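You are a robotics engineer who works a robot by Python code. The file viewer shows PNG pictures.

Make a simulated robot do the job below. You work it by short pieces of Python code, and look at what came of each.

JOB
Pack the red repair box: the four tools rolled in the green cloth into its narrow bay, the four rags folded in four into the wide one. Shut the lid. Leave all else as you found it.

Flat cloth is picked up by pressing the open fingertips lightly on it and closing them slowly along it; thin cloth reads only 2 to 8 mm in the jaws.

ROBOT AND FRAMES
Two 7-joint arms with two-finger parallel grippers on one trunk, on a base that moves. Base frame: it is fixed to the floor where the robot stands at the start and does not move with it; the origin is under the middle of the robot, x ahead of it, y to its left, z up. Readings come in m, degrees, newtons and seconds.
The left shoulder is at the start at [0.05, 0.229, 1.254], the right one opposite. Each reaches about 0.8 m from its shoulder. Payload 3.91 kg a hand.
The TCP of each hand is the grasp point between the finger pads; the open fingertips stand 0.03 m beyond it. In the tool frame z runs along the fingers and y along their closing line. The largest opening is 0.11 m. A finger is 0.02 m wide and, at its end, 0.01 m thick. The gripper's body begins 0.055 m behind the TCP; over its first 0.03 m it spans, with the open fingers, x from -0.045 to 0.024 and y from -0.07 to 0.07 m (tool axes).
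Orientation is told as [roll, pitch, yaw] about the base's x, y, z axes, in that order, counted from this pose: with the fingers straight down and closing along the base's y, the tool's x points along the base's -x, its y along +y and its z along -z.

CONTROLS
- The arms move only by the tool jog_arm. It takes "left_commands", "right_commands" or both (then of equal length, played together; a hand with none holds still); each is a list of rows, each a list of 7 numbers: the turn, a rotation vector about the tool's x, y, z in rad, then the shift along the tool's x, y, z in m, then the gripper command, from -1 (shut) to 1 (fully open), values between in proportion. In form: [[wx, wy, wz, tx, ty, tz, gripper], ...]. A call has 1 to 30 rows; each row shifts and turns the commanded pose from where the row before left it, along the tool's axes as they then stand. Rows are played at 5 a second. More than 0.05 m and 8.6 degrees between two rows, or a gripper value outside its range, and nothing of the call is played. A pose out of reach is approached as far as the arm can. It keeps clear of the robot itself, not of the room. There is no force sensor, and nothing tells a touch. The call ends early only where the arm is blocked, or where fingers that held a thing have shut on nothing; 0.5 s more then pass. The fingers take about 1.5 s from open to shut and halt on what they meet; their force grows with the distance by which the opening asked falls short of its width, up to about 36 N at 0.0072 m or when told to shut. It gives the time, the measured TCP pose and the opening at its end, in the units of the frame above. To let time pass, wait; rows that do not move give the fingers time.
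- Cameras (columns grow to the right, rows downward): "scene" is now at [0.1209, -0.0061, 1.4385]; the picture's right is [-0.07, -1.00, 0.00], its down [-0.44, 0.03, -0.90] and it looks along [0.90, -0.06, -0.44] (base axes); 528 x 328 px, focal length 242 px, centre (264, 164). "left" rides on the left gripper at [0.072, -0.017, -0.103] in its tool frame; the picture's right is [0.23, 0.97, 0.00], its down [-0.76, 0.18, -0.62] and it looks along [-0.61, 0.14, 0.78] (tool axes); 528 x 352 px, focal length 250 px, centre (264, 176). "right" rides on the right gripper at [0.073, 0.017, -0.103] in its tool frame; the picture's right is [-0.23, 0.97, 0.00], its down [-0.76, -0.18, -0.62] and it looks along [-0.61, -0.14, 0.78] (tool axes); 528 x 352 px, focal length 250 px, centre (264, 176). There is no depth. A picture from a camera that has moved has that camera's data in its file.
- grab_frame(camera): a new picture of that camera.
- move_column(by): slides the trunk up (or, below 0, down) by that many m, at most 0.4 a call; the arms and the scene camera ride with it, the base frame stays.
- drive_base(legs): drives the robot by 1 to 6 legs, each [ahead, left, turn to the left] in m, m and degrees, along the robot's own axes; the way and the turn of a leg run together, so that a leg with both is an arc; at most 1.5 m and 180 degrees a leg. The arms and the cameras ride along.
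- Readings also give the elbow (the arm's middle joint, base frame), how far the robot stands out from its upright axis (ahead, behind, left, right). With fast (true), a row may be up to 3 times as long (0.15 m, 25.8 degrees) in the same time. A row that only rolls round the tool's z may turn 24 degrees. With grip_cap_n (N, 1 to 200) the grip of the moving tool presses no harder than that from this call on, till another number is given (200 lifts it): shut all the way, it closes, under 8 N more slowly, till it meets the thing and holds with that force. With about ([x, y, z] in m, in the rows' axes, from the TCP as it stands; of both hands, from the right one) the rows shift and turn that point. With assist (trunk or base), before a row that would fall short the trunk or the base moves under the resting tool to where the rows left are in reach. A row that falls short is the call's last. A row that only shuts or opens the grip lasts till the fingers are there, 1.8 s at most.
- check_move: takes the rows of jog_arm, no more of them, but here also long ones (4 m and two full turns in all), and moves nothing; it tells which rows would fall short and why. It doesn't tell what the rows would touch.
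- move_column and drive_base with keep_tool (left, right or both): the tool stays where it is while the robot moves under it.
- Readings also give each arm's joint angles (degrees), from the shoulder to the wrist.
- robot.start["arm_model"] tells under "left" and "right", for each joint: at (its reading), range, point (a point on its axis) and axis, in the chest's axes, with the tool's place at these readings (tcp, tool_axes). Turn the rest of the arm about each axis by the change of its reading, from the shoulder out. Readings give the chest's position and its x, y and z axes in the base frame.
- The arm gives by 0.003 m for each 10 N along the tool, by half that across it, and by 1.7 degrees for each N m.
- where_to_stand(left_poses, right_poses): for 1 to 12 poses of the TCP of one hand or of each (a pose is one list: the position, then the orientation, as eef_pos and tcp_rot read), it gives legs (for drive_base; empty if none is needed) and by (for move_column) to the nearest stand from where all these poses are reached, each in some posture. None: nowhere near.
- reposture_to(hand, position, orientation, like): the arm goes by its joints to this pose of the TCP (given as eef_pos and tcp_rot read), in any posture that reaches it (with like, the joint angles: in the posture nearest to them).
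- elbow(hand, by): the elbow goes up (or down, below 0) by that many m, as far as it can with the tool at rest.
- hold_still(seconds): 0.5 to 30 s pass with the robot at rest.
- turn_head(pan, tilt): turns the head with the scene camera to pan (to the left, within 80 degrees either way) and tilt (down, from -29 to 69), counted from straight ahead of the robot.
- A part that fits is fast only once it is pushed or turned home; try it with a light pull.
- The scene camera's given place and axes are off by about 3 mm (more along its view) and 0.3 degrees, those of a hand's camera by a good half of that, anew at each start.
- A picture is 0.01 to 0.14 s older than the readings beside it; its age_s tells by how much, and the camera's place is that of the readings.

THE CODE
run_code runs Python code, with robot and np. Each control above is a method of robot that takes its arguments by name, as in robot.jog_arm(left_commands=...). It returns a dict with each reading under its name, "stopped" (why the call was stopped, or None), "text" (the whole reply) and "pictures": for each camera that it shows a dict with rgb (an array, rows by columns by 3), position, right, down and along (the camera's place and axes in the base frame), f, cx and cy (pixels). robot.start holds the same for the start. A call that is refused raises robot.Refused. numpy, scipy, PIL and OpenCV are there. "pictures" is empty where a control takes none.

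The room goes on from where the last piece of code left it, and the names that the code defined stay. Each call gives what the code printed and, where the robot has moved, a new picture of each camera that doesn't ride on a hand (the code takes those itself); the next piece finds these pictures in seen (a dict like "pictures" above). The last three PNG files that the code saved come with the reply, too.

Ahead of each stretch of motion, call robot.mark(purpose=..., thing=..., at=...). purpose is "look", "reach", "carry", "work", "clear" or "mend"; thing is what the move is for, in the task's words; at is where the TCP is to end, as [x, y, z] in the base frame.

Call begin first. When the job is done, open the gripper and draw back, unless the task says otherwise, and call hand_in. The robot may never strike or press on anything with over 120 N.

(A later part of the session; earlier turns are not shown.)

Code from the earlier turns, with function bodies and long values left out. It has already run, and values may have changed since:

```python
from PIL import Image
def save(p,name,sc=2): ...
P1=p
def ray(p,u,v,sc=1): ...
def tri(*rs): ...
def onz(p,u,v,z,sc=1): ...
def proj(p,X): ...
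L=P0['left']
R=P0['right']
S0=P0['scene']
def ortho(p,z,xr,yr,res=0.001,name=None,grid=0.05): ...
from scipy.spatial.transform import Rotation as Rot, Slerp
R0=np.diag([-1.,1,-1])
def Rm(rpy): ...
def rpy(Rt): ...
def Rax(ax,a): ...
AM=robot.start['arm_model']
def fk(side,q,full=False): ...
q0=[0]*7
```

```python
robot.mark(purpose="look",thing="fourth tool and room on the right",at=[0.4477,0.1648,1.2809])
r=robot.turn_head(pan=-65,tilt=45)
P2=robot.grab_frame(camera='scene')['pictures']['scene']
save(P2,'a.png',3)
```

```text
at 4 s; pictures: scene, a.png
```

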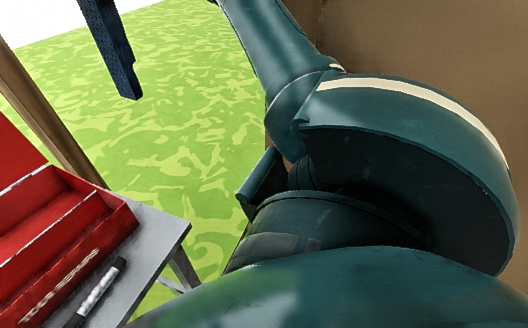

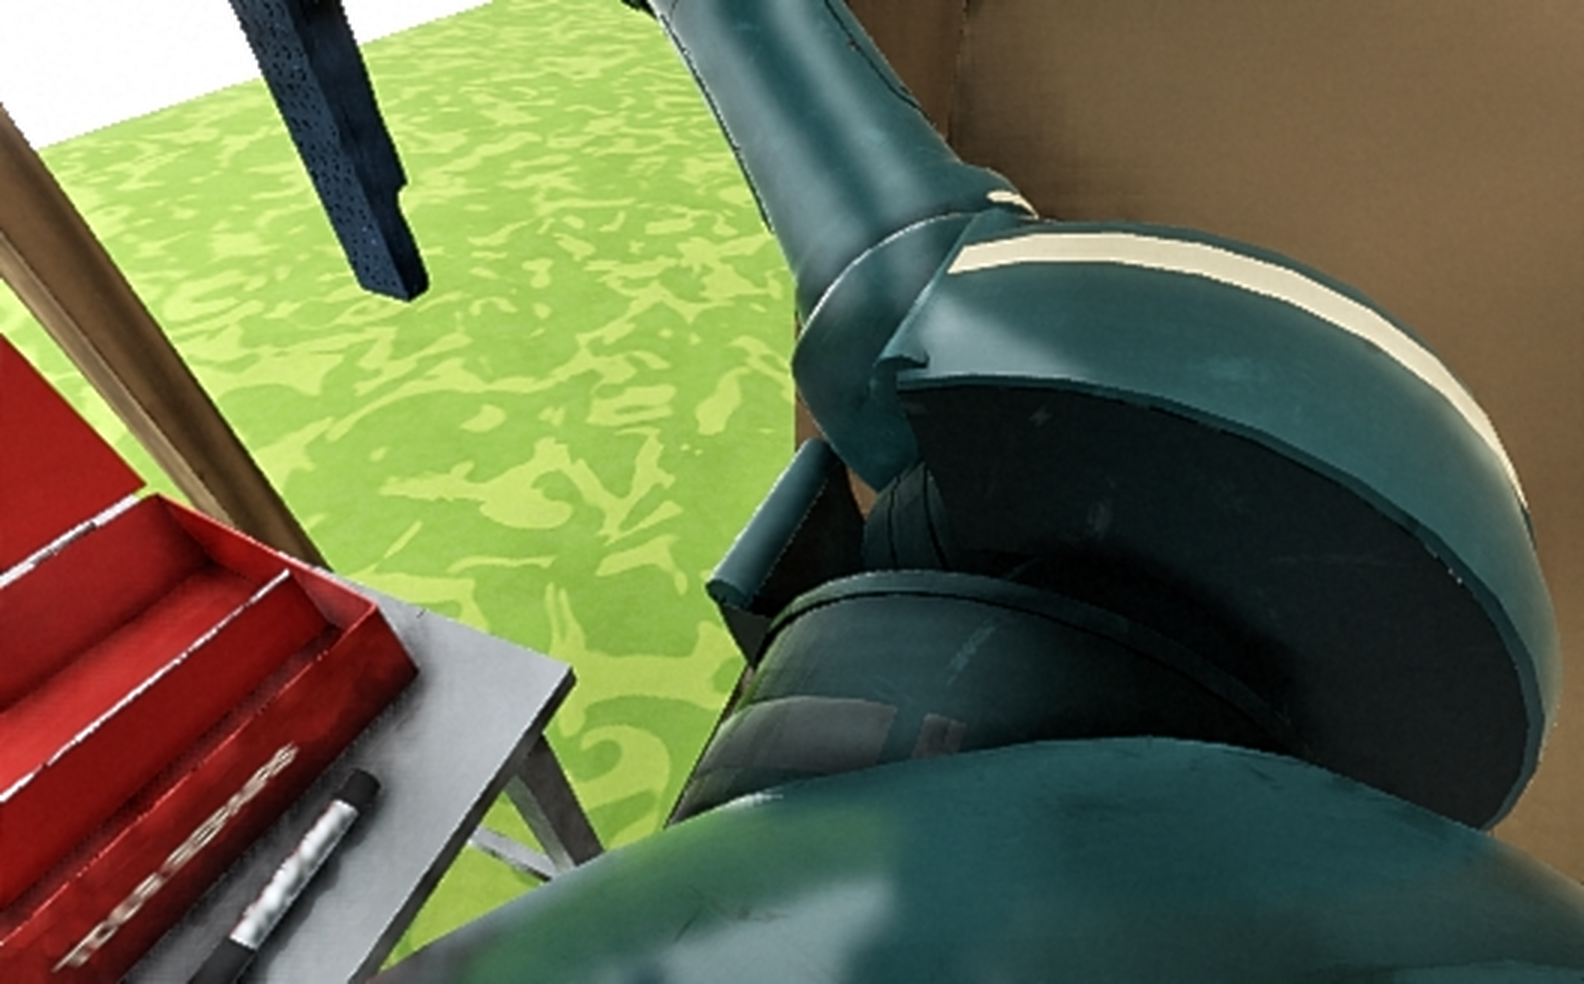

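```python
LIM=np.array(AM['left']['range'],float)
Z0={sd:fk(sd,[0]*7,True) for sd in('left','right')}
def rotv(a,t):
    K=np.array([[0,-a[2],a[1]],[a[2],0,-a[0]],[-a[1],a[0],0]]);return np.eye(3)+np.sin(t)*K+(1-np.cos(t))*K@K
def fk2(side,q):
    tp,tR,P,A=Z0[side];Rr=np.eye(3);t=np.zeros(3);pts=np.zeros((7,3));axs=np.zeros((7,3))
    for i in range(7):
        pts[i]=Rr@P[i]+t;axs[i]=Rr@A[i];M=rotv(A[i],np.radians(q[i]));t=t+Rr@(P[i]-M@P[i]);Rr=Rr@M
    return Rr@tp+t,Rr@tR,pts,axs
def ik(side,chest,p,Rt,q,it=60):
    # chest=(x,y,z,heading)
    C=Rax('z',chest[3]);p=C.T@(np.array(p)-np.array(chest[:3]));Rt=C.T@Rt;q=np.array(q,float)
    for k in range(it):
        a,b,pts,axs=fk2(side,q);e=np.r_[p-a,0.25*Rot.from_matrix(Rt@b.T).as_rotvec()]
        if np.linalg.norm(e)<3e-4:break
        J=np.r_[np.cross(axs,a-pts).T,0.25*axs.T]
        w=np.ones(7)
        for _ in range(2):
            Jw=J*w;dq=np.degrees(w*(Jw.T@np.linalg.solve(Jw@Jw.T+2e-4*np.eye(6),e)))
            bad=((q>=LIM[:,1]-3.01)&(dq>0))|((q<=LIM[:,0]+3.01)&(dq<0))
            if not bad.any():break
            w[bad]=0
        m=np.abs(dq).max()
        if m>15:dq*=15/m
        q=np.clip(q+dq,LIM[:,0]+3,LIM[:,1]-3)
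    return q,np.linalg.norm(e),(pts@C.T+np.array(chest[:3]))
ST=r
def upd(r):
    global ST; ST=r
def pose(sd): return np.array(ST[sd+'_eef_pos'],float),Rm(ST[sd+'_tcp_rot'])
def chest(): return list(ST['chest position'])+[ST['robot x, y, heading'][2]]
def status():
    for sd in('left','right'): print(sd,ST[sd+'_eef_pos'],ST[sd+'_tcp_rot'],'w',ST[sd+'_grip_width'],'q',ST[sd+'_joint angles'],'elb',ST[sd+'_elbow'])
    print('base',ST['robot x, y, heading'],'chest',ST['chest position'],'t',ST['clock'],'stopped',ST['stopped'])
status()
def simpath(side,ch,q,wps,n=8,verbose=True):
    C=Rax('z',ch[3]);a,b,_,_=fk2(side,q);p0=C@a+np.array(ch[:3]);Rp=C@b;worst=0
    for p,o in wps:
        Rt=Rm(o) if np.ndim(o)==1 else o
        sl=Slerp([0,1],Rot.from_matrix([Rp,Rt]));em=0
        for t in np.linspace(0,1,n+1)[1:]:
            q,e,pts=ik(side,ch,p0+(np.array(p)-p0)*t,sl(t).as_matrix(),q);em=max(em,e)
        p0=np.array(p,float);Rp=Rt;worst=max(worst,em)
        if verbose:print(np.round(p,3),rpy(Rt),'err %.4f'%em,q.round(0),'elb',pts[3].round(2))
    return q,worst
ch=(0.14,0.22,1.10,-55)
simpath('left',ch,ST['left_joint angles'],[([0.7,0.3,1.05],[0,0,10]),([0.885,0.385,0.97],[0,0,80]),([0.885,0.385,0.865],[0,0,80]),([0.885,0.385,0.97],[0,0,80]),([0.5,0.29,0.9],[0,0,90]),([0.85,0.25,1.0],[0,0,150]),([0.925,0.145,0.97],[0,0,170]),([0.925,0.145,0.865],[0,0,170]),([0.85,0.25,1.0],[0,0,150]),([0.5,0.29,0.9],[0,0,90]),([0.465,-0.07,0.9],[0,0,97])]);
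```

```text
left [0.4477, 0.1648, 1.2808] [0.2, -0.4, 0.2] w 0.11 q [123.6, 36.2, -97.0, 90.9, -63.0, 102.4, -123.8] elb [0.2701, 0.3958, 1.397]
right [0.2528, -0.1416, 1.3266] [0.0, 0.0, -0.4] w 0.11 q [116.2, 38.0, -60.0, 119.3, -45.2, 115.3, -81.9] elb [0.2739, -0.4061, 1.3762]
base [-0.0003, 0.0023, 0.0] chest [0.0001, -0.0001, 1.2544] t 3.5 stopped None
[0.7  0.3  1.05] [ 0.  0. 10.] err 0.0897 [ 167.   89. -144.  103.  -83.  112. -100.] elb [0.62 0.47 1.11]
[0.885 0.385 0.97 ] [ 0.  0. 80.] err 0.0872 [ 167.   97. -142.   65. -108.  109.  -77.] elb [0.61 0.48 1.07]
[0.885 0.385 0.865] [ 0.  0. 80.] err 0.0002 [ 148.  100. -144.   65.  -99.   90.  -75.] elb [0.6  0.49 1.06]
[0.885 0.385 0.97 ] [ 0.  0. 80.] err 0.0002 [ 152.   96. -131.   65. -104.  106.  -76.] elb [0.61 0.48 1.08]
[0.5  0.29 0.9 ] [ 0.  0. 90.] err 0.0766 [ 118.  119. -115.  141.  -88.  104.   -8.] elb [0.52 0.56 1.03]
[0.85 0.25 1.  ] [  0.   0. 150.] err 0.0418 [ 119.   84. -105.   76.  -90.  104.   16.] elb [0.63 0.45 1.12]
[0.925 0.145 0.97 ] [  0.   0. 170.] err 0.0002 [ 104.   55. -107.   34.  -80.   93.   23.] elb [0.66 0.29 1.14]
[0.925 0.145 0.865] [  0.   0. 170.] err 0.0003 [  91.   55. -107.   35.  -76.   81.   24.] elb [0.67 0.29 1.1 ]
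[0.85 0.25 1.  ] [  0.   0. 150.] err 0.0001 [ 117.   84. -103.   76.  -91.  104.   16.] elb [0.63 0.45 1.12]
[0.5  0.29 0.9 ] [ 0.  0. 90.] err 0.0766 [ 103.  116. -104.  141.  -85.   96.   -9.] elb [0.53 0.57 1.07]
[ 0.465 -0.07   0.9  ] [ 0.  0. 97.] err 0.0696 [ 83.  33. -83. 107. -95.  94.  45.] elb [0.63 0.18 1.07]
at 4 s; pictures: none, as the robot has not moved
```

```python
robot.mark(purpose="reach",thing="tools at the far side of the table",at=[0.885,0.385,0.865])
r=robot.drive_base(legs=[[0.145,0.22,0.0],[0,0,-60]]);upd(r);status()
r=robot.turn_head(pan=62,tilt=38);upd(r)
def shot(c,name=None,sc=2):
    p=robot.grab_frame(camera=c)['pictures'][c]
    if name: save(p,name,sc)
    return p
P3=shot('scene','a.png',3); L3=shot('left','b.png')
print(ST['stands out'])
```

```text
left [0.5135, -0.0946, 1.2809] [0.3, -0.4, -60.2] w 0.11 q [123.6, 36.1, -97.0, 90.9, -63.0, 102.4, -123.8] elb [0.6271, 0.1749, 1.3969]
right [0.1508, -0.0766, 1.3265] [0.1, 0.0, -60.8] w 0.11 q [116.2, 38.1, -59.9, 119.3, -45.2, 115.2, -81.9] elb [-0.069, -0.226, 1.3759]
base [0.1492, 0.2166, -60.6] chest [0.1487, 0.2133, 1.2545] t 8.5 stopped None
[0.49, 0.3, 0.46, 0.47]
at 11 s; pictures: scene, a.png, b.png
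```

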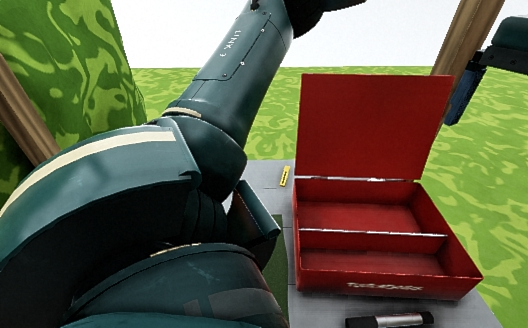

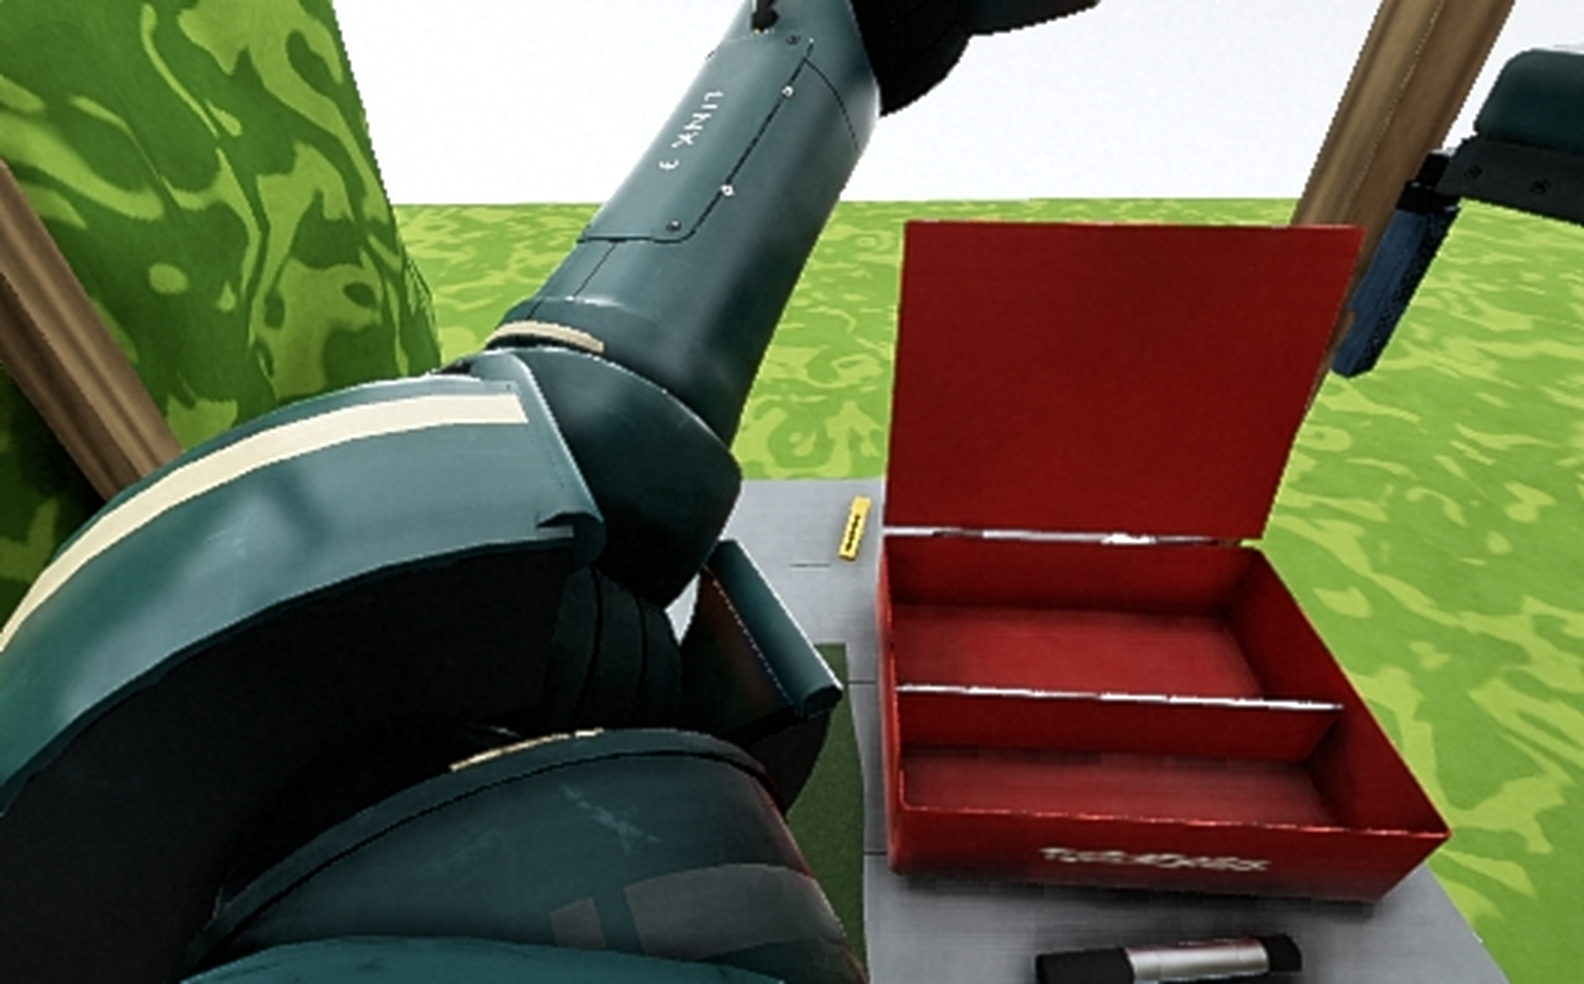

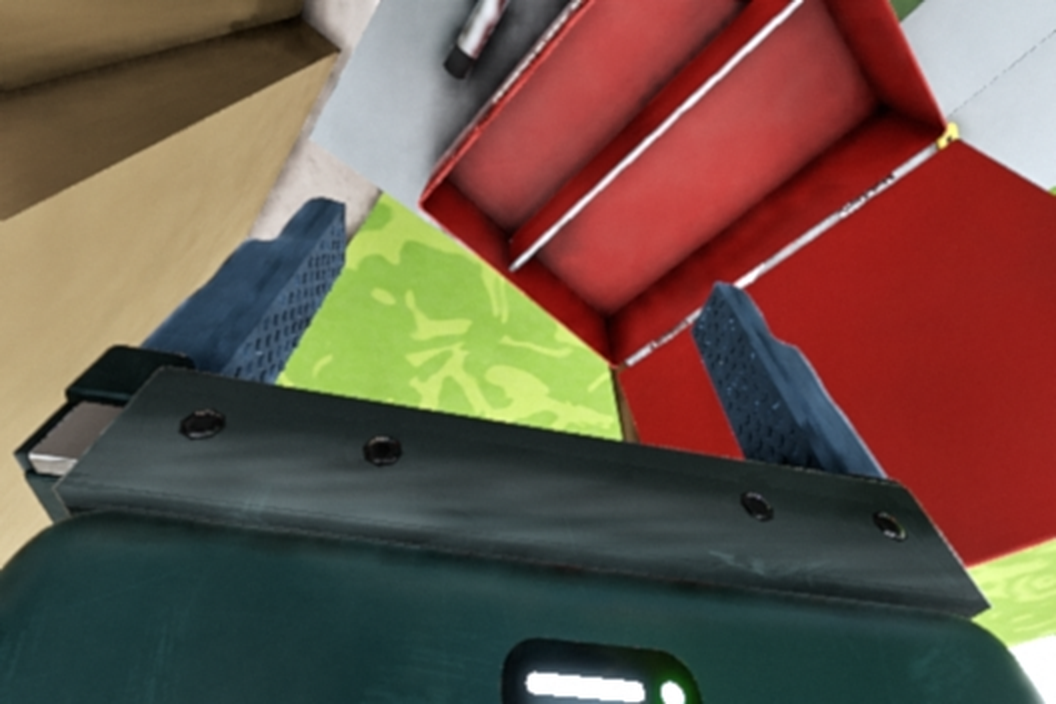

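```python
CMD={sd:[*pose(sd),1.0] for sd in('left','right')}
def G(w): return float(np.clip(2*w/0.11-1,-1,1))
def lerpS(a,b,t):
    return [a[0]+(b[0]-a[0])*t, Rot.from_rotvec(Rot.from_matrix(b[1]@a[1].T).as_rotvec()*t).as_matrix()@a[1], a[2]+(b[2]-a[2])*t]
def W(p=None,o=None,w=None,v=0.045,b=0.0,a=8.0,n=0):
    # waypoint: position, orientation (rpy or matrix), opening; v m/row, a deg/row, b blend radius (m), n least rows
    return dict(p=p,o=o,w=w,v=v,b=b,a=a,n=n)
def plan(paths,start=None):
    sides=list(paths);K=len(paths[sides[0]]);S=[{sd:list((start or CMD)[sd]) for sd in sides}]
    for k in range(K):
        s={}
        for sd in sides:
            w=paths[sd][k];pr=S[-1][sd]
            s[sd]=[pr[0] if w['p'] is None else np.array(w['p'],float), pr[1] if w['o'] is None else (Rm(w['o']) if np.ndim(w['o'])==1 else np.array(w['o'])), pr[2] if w['w'] is None else G(w['w'])]
        S.append(s)
    meta=paths[sides[0]]
    LI=lambda A,B,t:{sd:lerpS(A[sd],B[sd],t) for sd in sides}
    dist=lambda A,B:max(np.linalg.norm(A[sd][0]-B[sd][0]) for sd in sides)
    ang=lambda A,B:max(np.degrees(Rot.from_matrix(A[sd][1]@B[sd][1].T).magnitude()) for sd in sides)
    out=[];dense=[S[0]];cost=[0.];t0=0.
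    def add(X,m,frac):
        c=max(dist(dense[-1],X)/m['v'],ang(dense[-1],X)/m['a'],m['n']*frac,1e-9);dense.append(X);cost.append(cost[-1]+c)
    for k in range(K):
        m=meta[k];A,B=S[k],S[k+1];bl=m['b']>0 and k<K-1
        t1=1-min(0.5,m['b']/max(dist(A,B),1e-6)) if bl else 1.
        for t in np.linspace(t0,t1,7)[1:]: add(LI(A,B,t),m,(t1-t0)/6)
        if bl:
            C=S[k+2];t0=min(0.5,m['b']/max(dist(B,C),1e-6));a,c=LI(A,B,t1),LI(B,C,t0)
            for t in np.linspace(0,1,13)[1:]: add(LI(LI(a,B,t),LI(B,c,t),t),m if t<=0.5 else meta[k+1],((1-t1) if t<=0.5 else t0)/6)
        else:
            N=max(1,int(np.ceil(cost[-1]-1e-6)))
            for s_ in np.linspace(0,cost[-1],N+1)[1:]:
                i=int(np.clip(np.searchsorted(cost,s_),1,len(cost)-1));out.append(LI(dense[i-1],dense[i],min(1,(s_-cost[i-1])/(cost[i]-cost[i-1]))))
            dense=[B];cost=[0.];t0=0.
    return S[0],out
def torows(s0,seq):
    rows={sd:[] for sd in s0};pr=s0
    for s in seq:
        for sd in s0:
            a,b=pr[sd],s[sd]
            rows[sd].append([*Rot.from_matrix(a[1].T@b[1]).as_rotvec().tolist(),*(a[1].T@(b[0]-a[0])).tolist(),float(np.clip(b[2],-1,1))])
        pr=s
    return rows
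def rebase(*sds):
    for sd in sds or('left','right'): CMD[sd][0],CMD[sd][1]=pose(sd)
def chk(left=None,right=None):
    paths={k:v for k,v in(('left',left),('right',right)) if v}
    s0,seq=plan(paths);n=len(seq)
    if n>30: seq=[seq[i] for i in np.unique(np.round(np.linspace(0,n-1,30)).astype(int))]
    rows=torows(s0,seq)
    r=robot.check_move(**{sd+'_commands':rows[sd] for sd in rows});print('rows',n,'|',r['text']);return r
def go(left=None,right=None,quiet=False,**kw):
    paths={k:v for k,v in(('left',left),('right',right)) if v}
    s0,seq=plan(paths);rows=torows(s0,seq);n=len(seq)
    for i in range(0,n,30):
        r=robot.jog_arm(**{sd+'_commands':rows[sd][i:i+30] for sd in rows},**kw);upd(r)
        for sd in rows: CMD[sd]=list(seq[min(i+30,n)-1][sd])
        if r['stopped']:
            print('STOPPED',r['stopped']);print(r['text']);rebase(*rows);return False
    if not quiet:
        for sd in rows:
            p,Rt=pose(sd);print(sd,'rows',n,p,ST[sd+'_tcp_rot'],'err mm',((p-CMD[sd][0])*1000).round(1),'deg %.1f'%np.degrees(Rot.from_matrix(Rt@CMD[sd][1].T).magnitude()),'w',ST[sd+'_grip_width'],'q',ST[sd+'_joint angles'],'elb',ST[sd+'_elbow'],'cz',ST['chest position'][2],'t',ST['clock'])
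    return True
print(onz(P3,846,559,0.84,3),onz(P3,862,498,0.84,3),onz(P1,828,340,0.84,3),onz(P1,898,368,0.84,3))
wp=[W([0.72,0.28,1.12],[0,0,25],0.07,b=0.1),W([0.878,0.385,0.95],[0,0,79],0.05)]
chk(left=wp);
chk(left=wp+[W([0.878,0.385,0.865])]);
```

```text
[0.8683 0.1438 0.84  ] [0.9831 0.1195 0.84  ] [0.8804 0.4332 0.84  ] [0.868  0.3204 0.84  ]
rows 18 | every row is in reach
rows 20 | every row is in reach
at 11 s; pictures: scene
```

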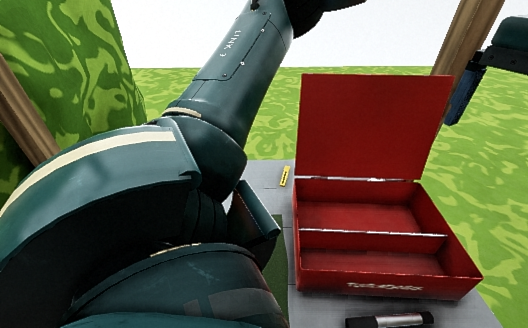

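```python
robot.mark(purpose="reach",thing="tool (first yellow cutter)",at=[0.878,0.385,0.865])
go(left=wp)
L4=shot('left','a.png')
ortho(L4,0.84,(0.65,1.05),(0.2,0.75),res=0.0005,name='b.png');
```

```text
left rows 18 [0.8778 0.3858 0.9507] [-0.1, 0.1, 79.2] err mm [-0.2  0.8  0.7] deg 0.2 w 0.0499 q [98.3, 104.2, -117.9, 68.1, -84.1, 70.7, -77.0] elb [0.6101, 0.483, 1.2369] cz 1.255 t 15.2
at 15 s; pictures: scene, a.png, b.png
```

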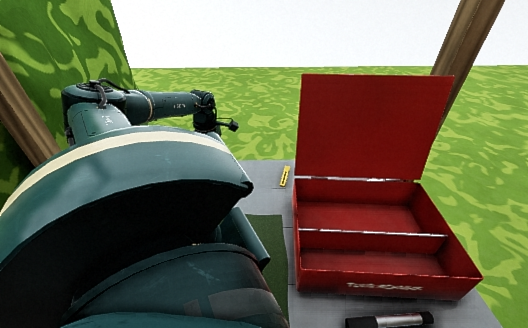

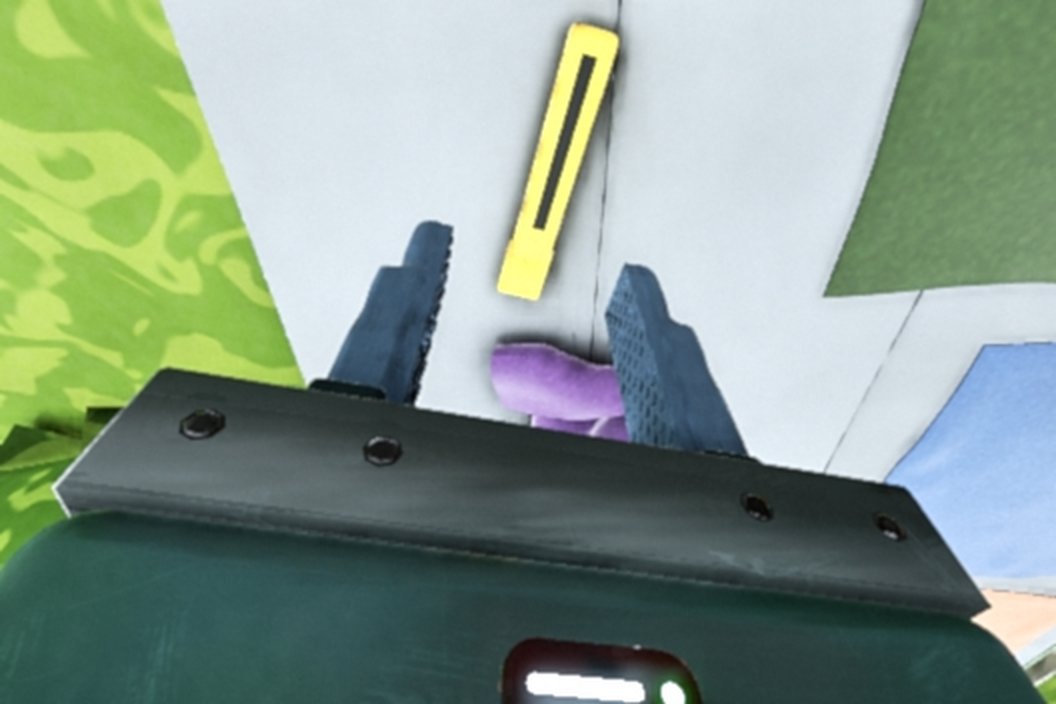

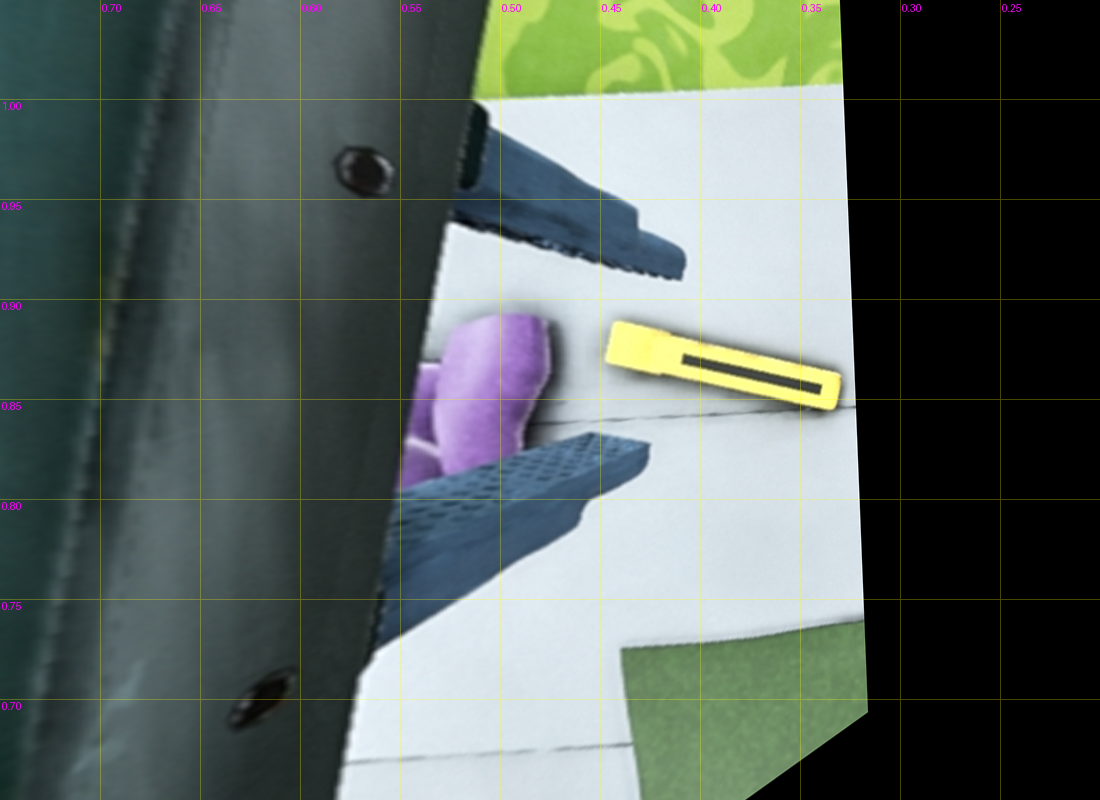

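```python
status()
print('green FL',tri(ray(L,676,337,2),ray(L4,824,296,2)),tri(ray(P1,775,398,3),ray(L4,824,296,2)))
print('blue FR',tri(ray(L,730,279,2),ray(L4,982,345,2)),tri(ray(P1,711,434,3),ray(L4,982,345,2)))
print('cut end R',tri(ray(L,574,397,2),ray(L4,594,30,2)),tri(ray(P1,896,364,3),ray(L4,594,30,2)))
print('cut end L',tri(ray(L,640,416,2),ray(L4,518,296,2)))
for z in(0.84,0.85,0.86): print(z,onz(L4,594,30,z,2),onz(L4,518,296,z,2))
# where fingertips should appear
p,Rt=pose('left')
for sy in(-1,1): print(proj(L4,p+Rt@np.array([0.01,sy*0.025,0.03]))*2+0.5,proj(L4,p+Rt@np.array([-0.01,sy*0.025,0.03]))*2+0.5)
```

```text
left [0.8778, 0.3858, 0.9507] [-0.1, 0.1, 79.2] w 0.0499 q [98.3, 104.2, -117.9, 68.1, -84.1, 70.7, -77.0] elb [0.6101, 0.483, 1.2369]
right [0.151, -0.0763, 1.3267] [0.0, 0.0, -60.8] w 0.11 q [116.1, 38.1, -60.0, 119.4, -45.2, 115.2, -81.9] elb [-0.069, -0.226, 1.3759]
base [0.1492, 0.2166, -60.6] chest [0.149, 0.2135, 1.255] t 15.2 stopped None
green FL (array([0.7276, 0.4385, 0.8436]), [0.001, 0.001]) (array([0.7289, 0.433 , 0.8425]), [0.0043, 0.0043])
blue FR (array([0.6284, 0.4673, 0.8417]), [0.0014, 0.0014]) (array([0.6304, 0.4626, 0.8411]), [0.0027, 0.0027])
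cut end R (array([0.8563, 0.331 , 0.857 ]), [0.0011, 0.0011]) (array([0.8575, 0.3255, 0.8526]), [0.0051, 0.0051])
cut end L (array([0.8792, 0.4436, 0.8479]), [0.0024, 0.0024])
0.84 [0.8547 0.3316 0.84  ] [0.879  0.4457 0.84  ]
0.85 [0.8558 0.3307 0.85  ] [0.879  0.4395 0.85  ]
0.86 [0.857  0.3297 0.86  ] [0.8791 0.4332 0.86  ]
[444.6729939  221.89386322] [436.52403696 281.75873792]
[612.71605417 257.8135511 ] [592.18551084 312.32155467]
at 15 s; pictures: none, as the robot has not moved
```

```python
go(left=[W([0.869,0.387,0.885],[0,0,78],0.045,b=0.005),W([0.869,0.387,0.869],v=0.008)])
L5=shot('left','a.png')
```

```text
left rows 4 [0.8686 0.3883 0.8702] [0.0, 0.2, 78.2] err mm [-0.4  1.3  1.2] deg 0.3 w 0.045 q [88.0, 94.9, -133.5, 62.1, -64.1, 51.0, -83.6] elb [0.637, 0.447, 1.2419] cz 1.2552 t 16.4
at 16 s; pictures: scene, a.png
```

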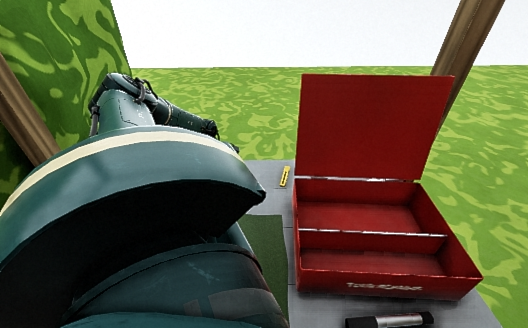

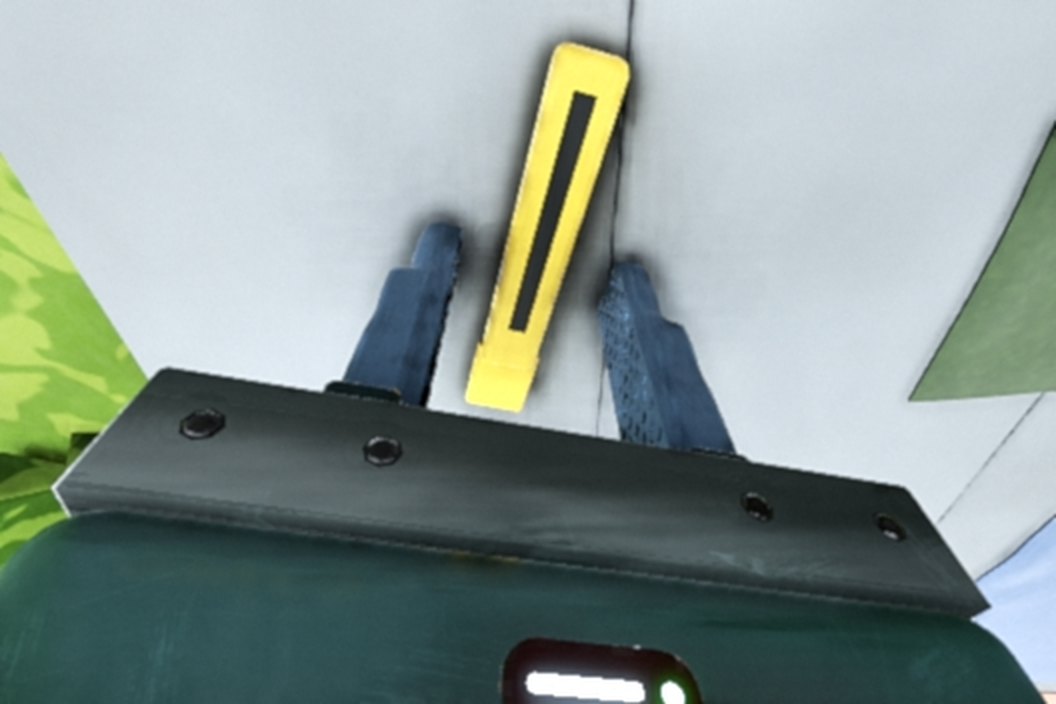

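```python
print('green FL',tri(ray(L5,910,401,2),ray(L4,824,296,2)))
print('cut',tri(ray(L5,584,94,2),ray(L4,589,56,2)),tri(ray(L5,517,330,2),ray(L4,539,228,2)))
go(left=[W(w=0.0)],grip_cap_n=25)
L6=shot('left','a.png')
for x in(0.47,0.55,0.66):
    chk(left=[W([0.86,0.385,0.92],b=0.03),W([x,0.30,0.92],[0,0,90],b=0.03),W([x,0.30,0.873])])
```

```text
green FL (array([0.7262, 0.4386, 0.8415]), [0.0002, 0.0002])
cut (array([0.8548, 0.3403, 0.8369]), [0.0004, 0.0004]) (array([0.8704, 0.4062, 0.846 ]), [0.0003, 0.0003])
left rows 1 [0.8689 0.3875 0.8702] [0.1, -0.2, 78.2] err mm [-0.1  0.5  1.2] deg 0.3 w 0.017 q [87.8, 94.7, -133.2, 62.3, -64.9, 51.2, -82.9] elb [0.6369, 0.4459, 1.242] cz 1.2552 t 17.7
rows 11 | left hand would fall short: row 9, 10 (row 9: joint 4 at its end (1 is at the shoulder); short by 0.027 m and 1.0 degrees; the last pose is in reach with the trunk moved by -0.4 m; with assist the robot looks for a place from which the rows are in reach)
rows 9 | every row is in reach
rows 7 | every row is in reach
at 18 s; pictures: scene, a.png
```

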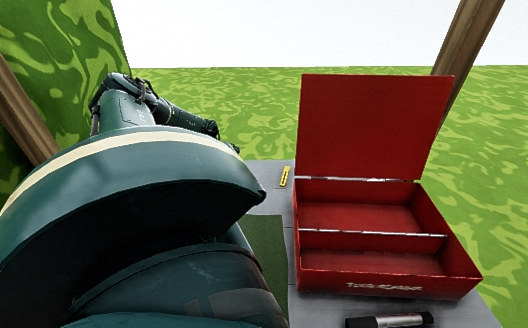

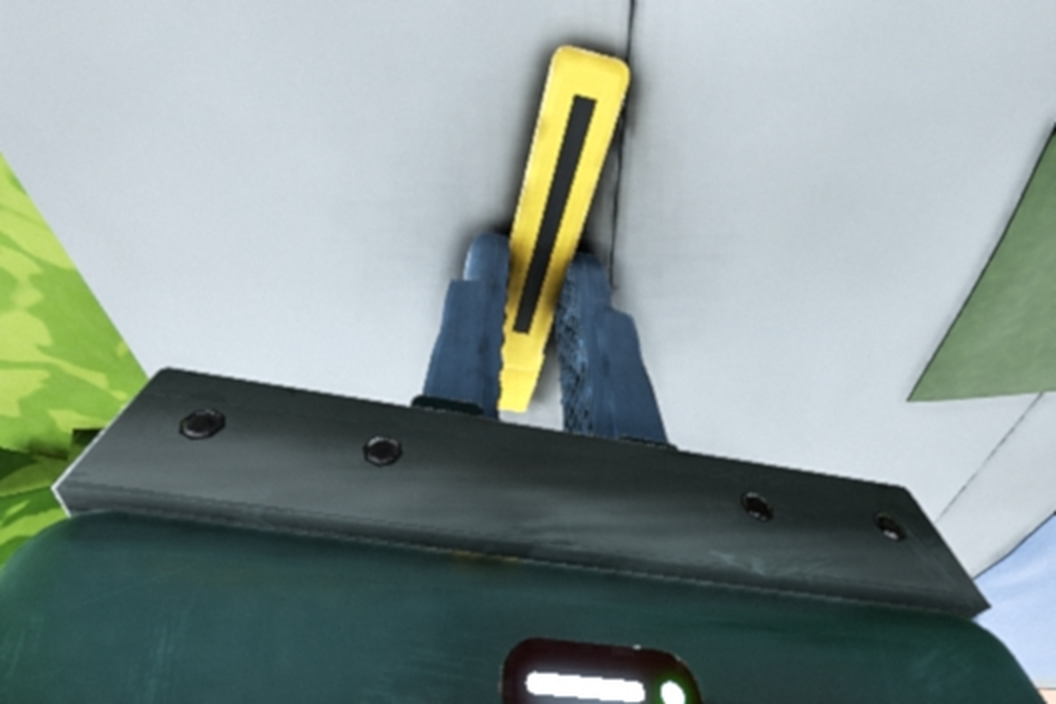

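```python
robot.mark(purpose="carry",thing="tool (first yellow cutter)",at=[0.637,0.305,0.873])
go(left=[W([0.865,0.386,0.915],b=0.03),W([0.637,0.305,0.915],[0,0,91],b=0.03),W([0.637,0.305,0.882],b=0.004),W([0.637,0.305,0.873],v=0.008)])
robot.mark(purpose="clear",thing="tool (first yellow cutter)",at=[0.66,0.30,0.95])
go(left=[W(w=0.036)])
L7=shot('left','a.png')
wp=[W([0.637,0.305,0.93],b=0.04),W([0.85,0.29,1.02],[0,0,150],0.045,b=0.08),W([0.925,0.19,1.02],[0,0,168])]
chk(left=wp);
chk(left=wp+[W([0.92,0.135,0.95],b=0.02),W([0.92,0.135,0.87])]);
```

```text
left rows 8 [0.6364 0.306  0.8733] [0.2, 0.1, 91.1] err mm [-0.6  1.   0.3] deg 0.2 w 0.017 q [74.8, 112.2, -123.4, 122.9, -114.8, 47.9, -10.1] elb [0.5778, 0.5162, 1.27] cz 1.2545 t 19.8
left rows 1 [0.6366 0.3062 0.8731] [-0.1, 0.1, 91.0] err mm [-0.4  1.2  0.1] deg 0.1 w 0.036 q [74.8, 112.2, -123.5, 123.0, -115.5, 47.8, -9.6] elb [0.578, 0.5161, 1.2707] cz 1.2545 t 20.3
rows 11 | every row is in reach
rows 15 | every row is in reach
at 20 s; pictures: scene, a.png
```

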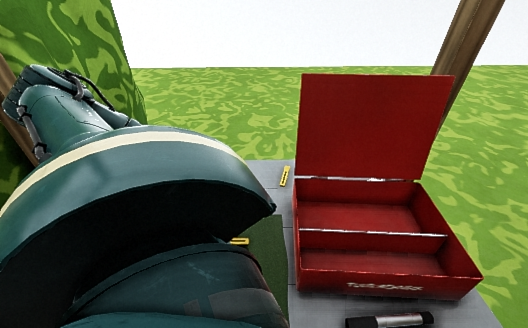

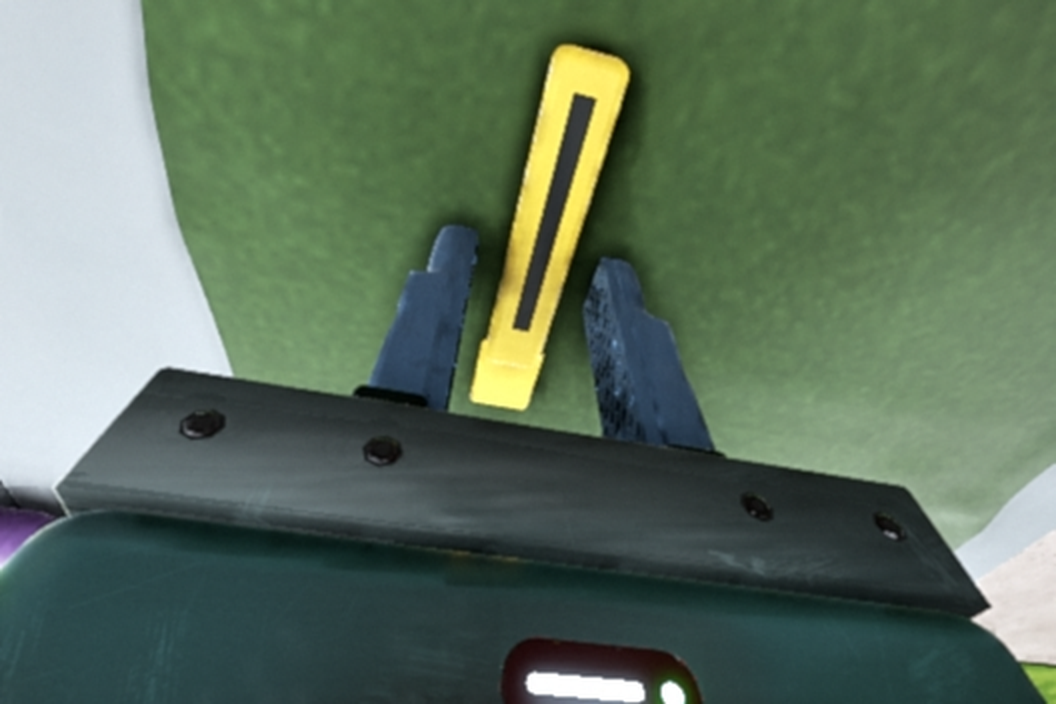

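```python
print('lid TL',tri(ray(P1,1170,69,3),ray(S0,211,120),ray(P3,906,221,3)))
print('lid TR',tri(ray(S0,326.5,119),ray(P3,1363,228,3),ray(L3,967,566,2)) , tri(ray(S0,326.5,119),ray(P3,1363,228,3)))
print('lid BL',tri(ray(P1,1063,373,3),ray(P3,884,526,3),ray(L3,955,140,2)))
robot.mark(purpose="reach",thing="tool (second yellow cutter)",at=[0.92,0.135,0.87])
go(left=wp)
L8=shot('left','a.png')
ortho(L8,0.845,(0.6,1.1),(-0.35,0.45),res=0.0006,name='b.png');
P4=shot('scene','c.png',3)
```

```text
lid TL (array([0.8793, 0.1101, 1.2233]), [0.0003, 0.0004, 0.0004])
lid TR (array([ 0.5867, -0.0918,  1.3169]), [0.0687, 0.029, 0.0441]) (array([ 0.8552, -0.2551,  1.2274]), [0.0006, 0.0006])
lid BL (array([0.8106, 0.1122, 0.9433]), [0.0017, 0.0019, 0.0027])
left rows 11 [0.9242 0.1908 1.0205] [0.0, -0.1, 168.2] err mm [-0.8  0.8  0.5] deg 0.2 w 0.0456 q [82.6, 77.3, -89.6, 54.3, -87.3, 83.6, 25.4] elb [0.6747, 0.3552, 1.243] cz 1.2546 t 23.0
at 23 s; pictures: scene, a.png, b.png, c.png
```

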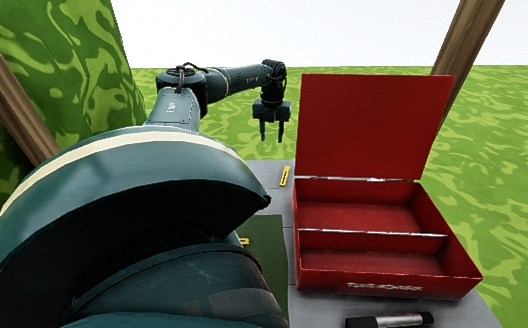

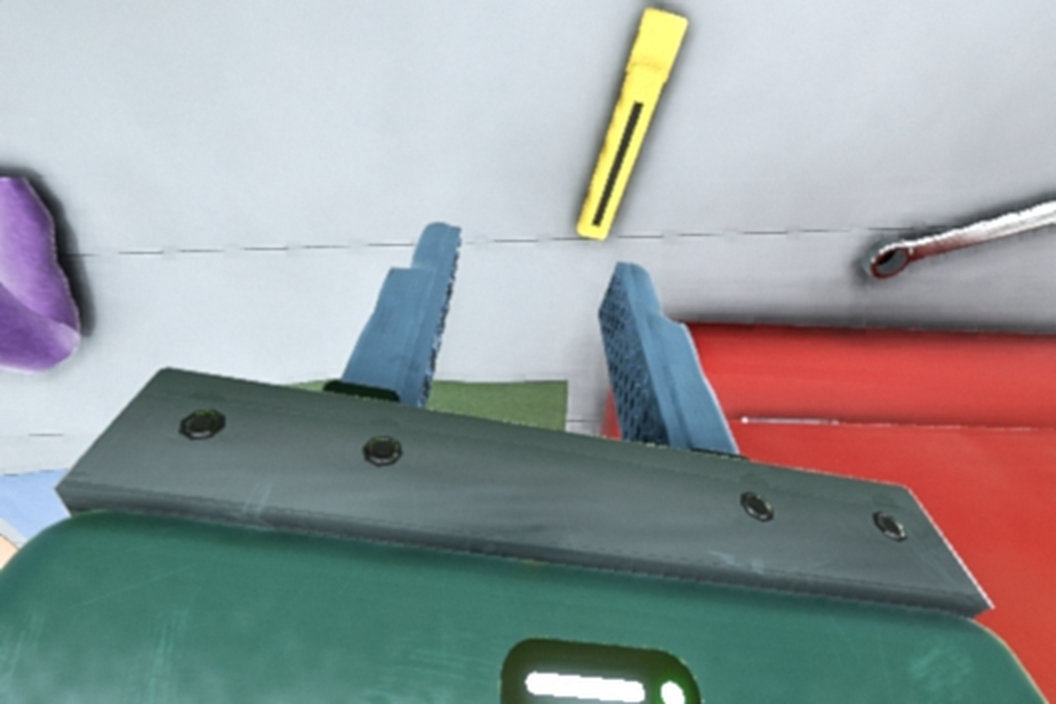

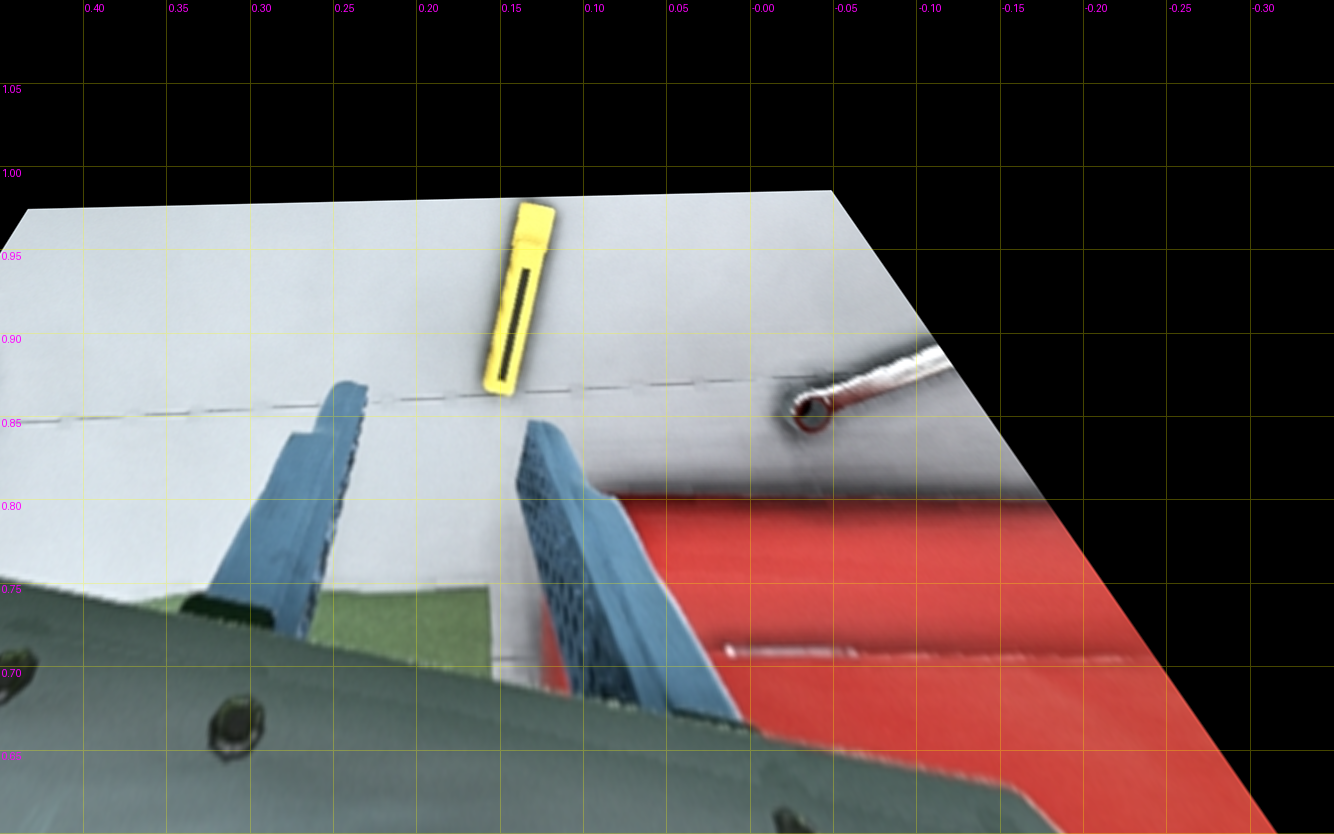

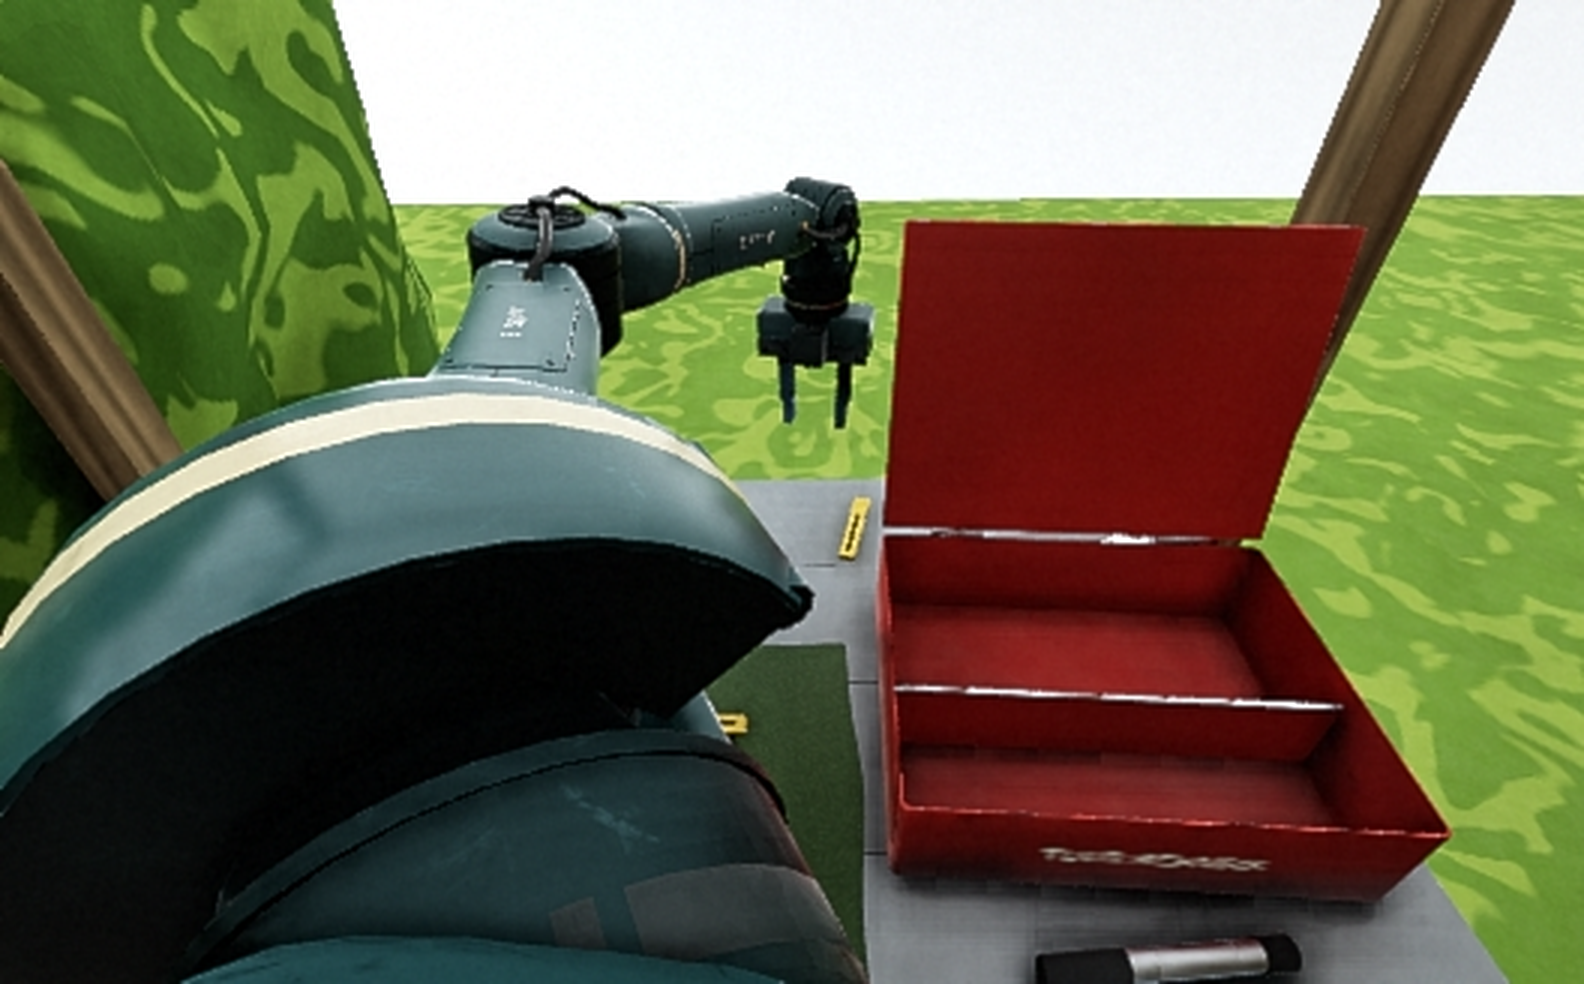

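```python
CAMOFF={'left':np.array([-0.0025,-0.0012]),'right':np.array([0.,0.]),'scene':np.array([0.,0.])}
def shot(c,name=None,sc=2):
    p=dict(robot.grab_frame(camera=c)['pictures'][c])
    p['position']=np.array(p['position'])+CAMOFF[c][0]*np.array(p['right'])+CAMOFF[c][1]*np.array(p['down'])
    if name: save(p,name,sc)
    return p
L8=shot('left')
print(onz(L8,592,237,0.848,2),onz(L8,666,13,0.848,2),'ring',onz(L8,889,261,0.846,2),onz(L8,1055,212,0.846,2))
go(left=[W([0.924,0.141,0.94],[0,0,168.4],0.045,b=0.03),W([0.924,0.141,0.885],b=0.005),W([0.924,0.141,0.871],v=0.008)])
L9=shot('left','a.png');P4=shot('scene','c.png',3)
```

```text
[0.8669 0.1535 0.848 ] [0.9781 0.1313 0.848 ] ring [ 0.8544 -0.0321  0.846 ] [ 0.8881 -0.1129  0.846 ]
left rows 6 [0.9236 0.1416 0.8718] [0.0, -0.1, 168.5] err mm [-0.4  0.6  0.8] deg 0.1 w 0.0456 q [65.0, 57.1, -93.3, 28.8, -74.5, 66.7, 17.8] elb [0.673, 0.2608, 1.1759] cz 1.2551 t 24.7
at 25 s; pictures: scene, a.png, c.png
```

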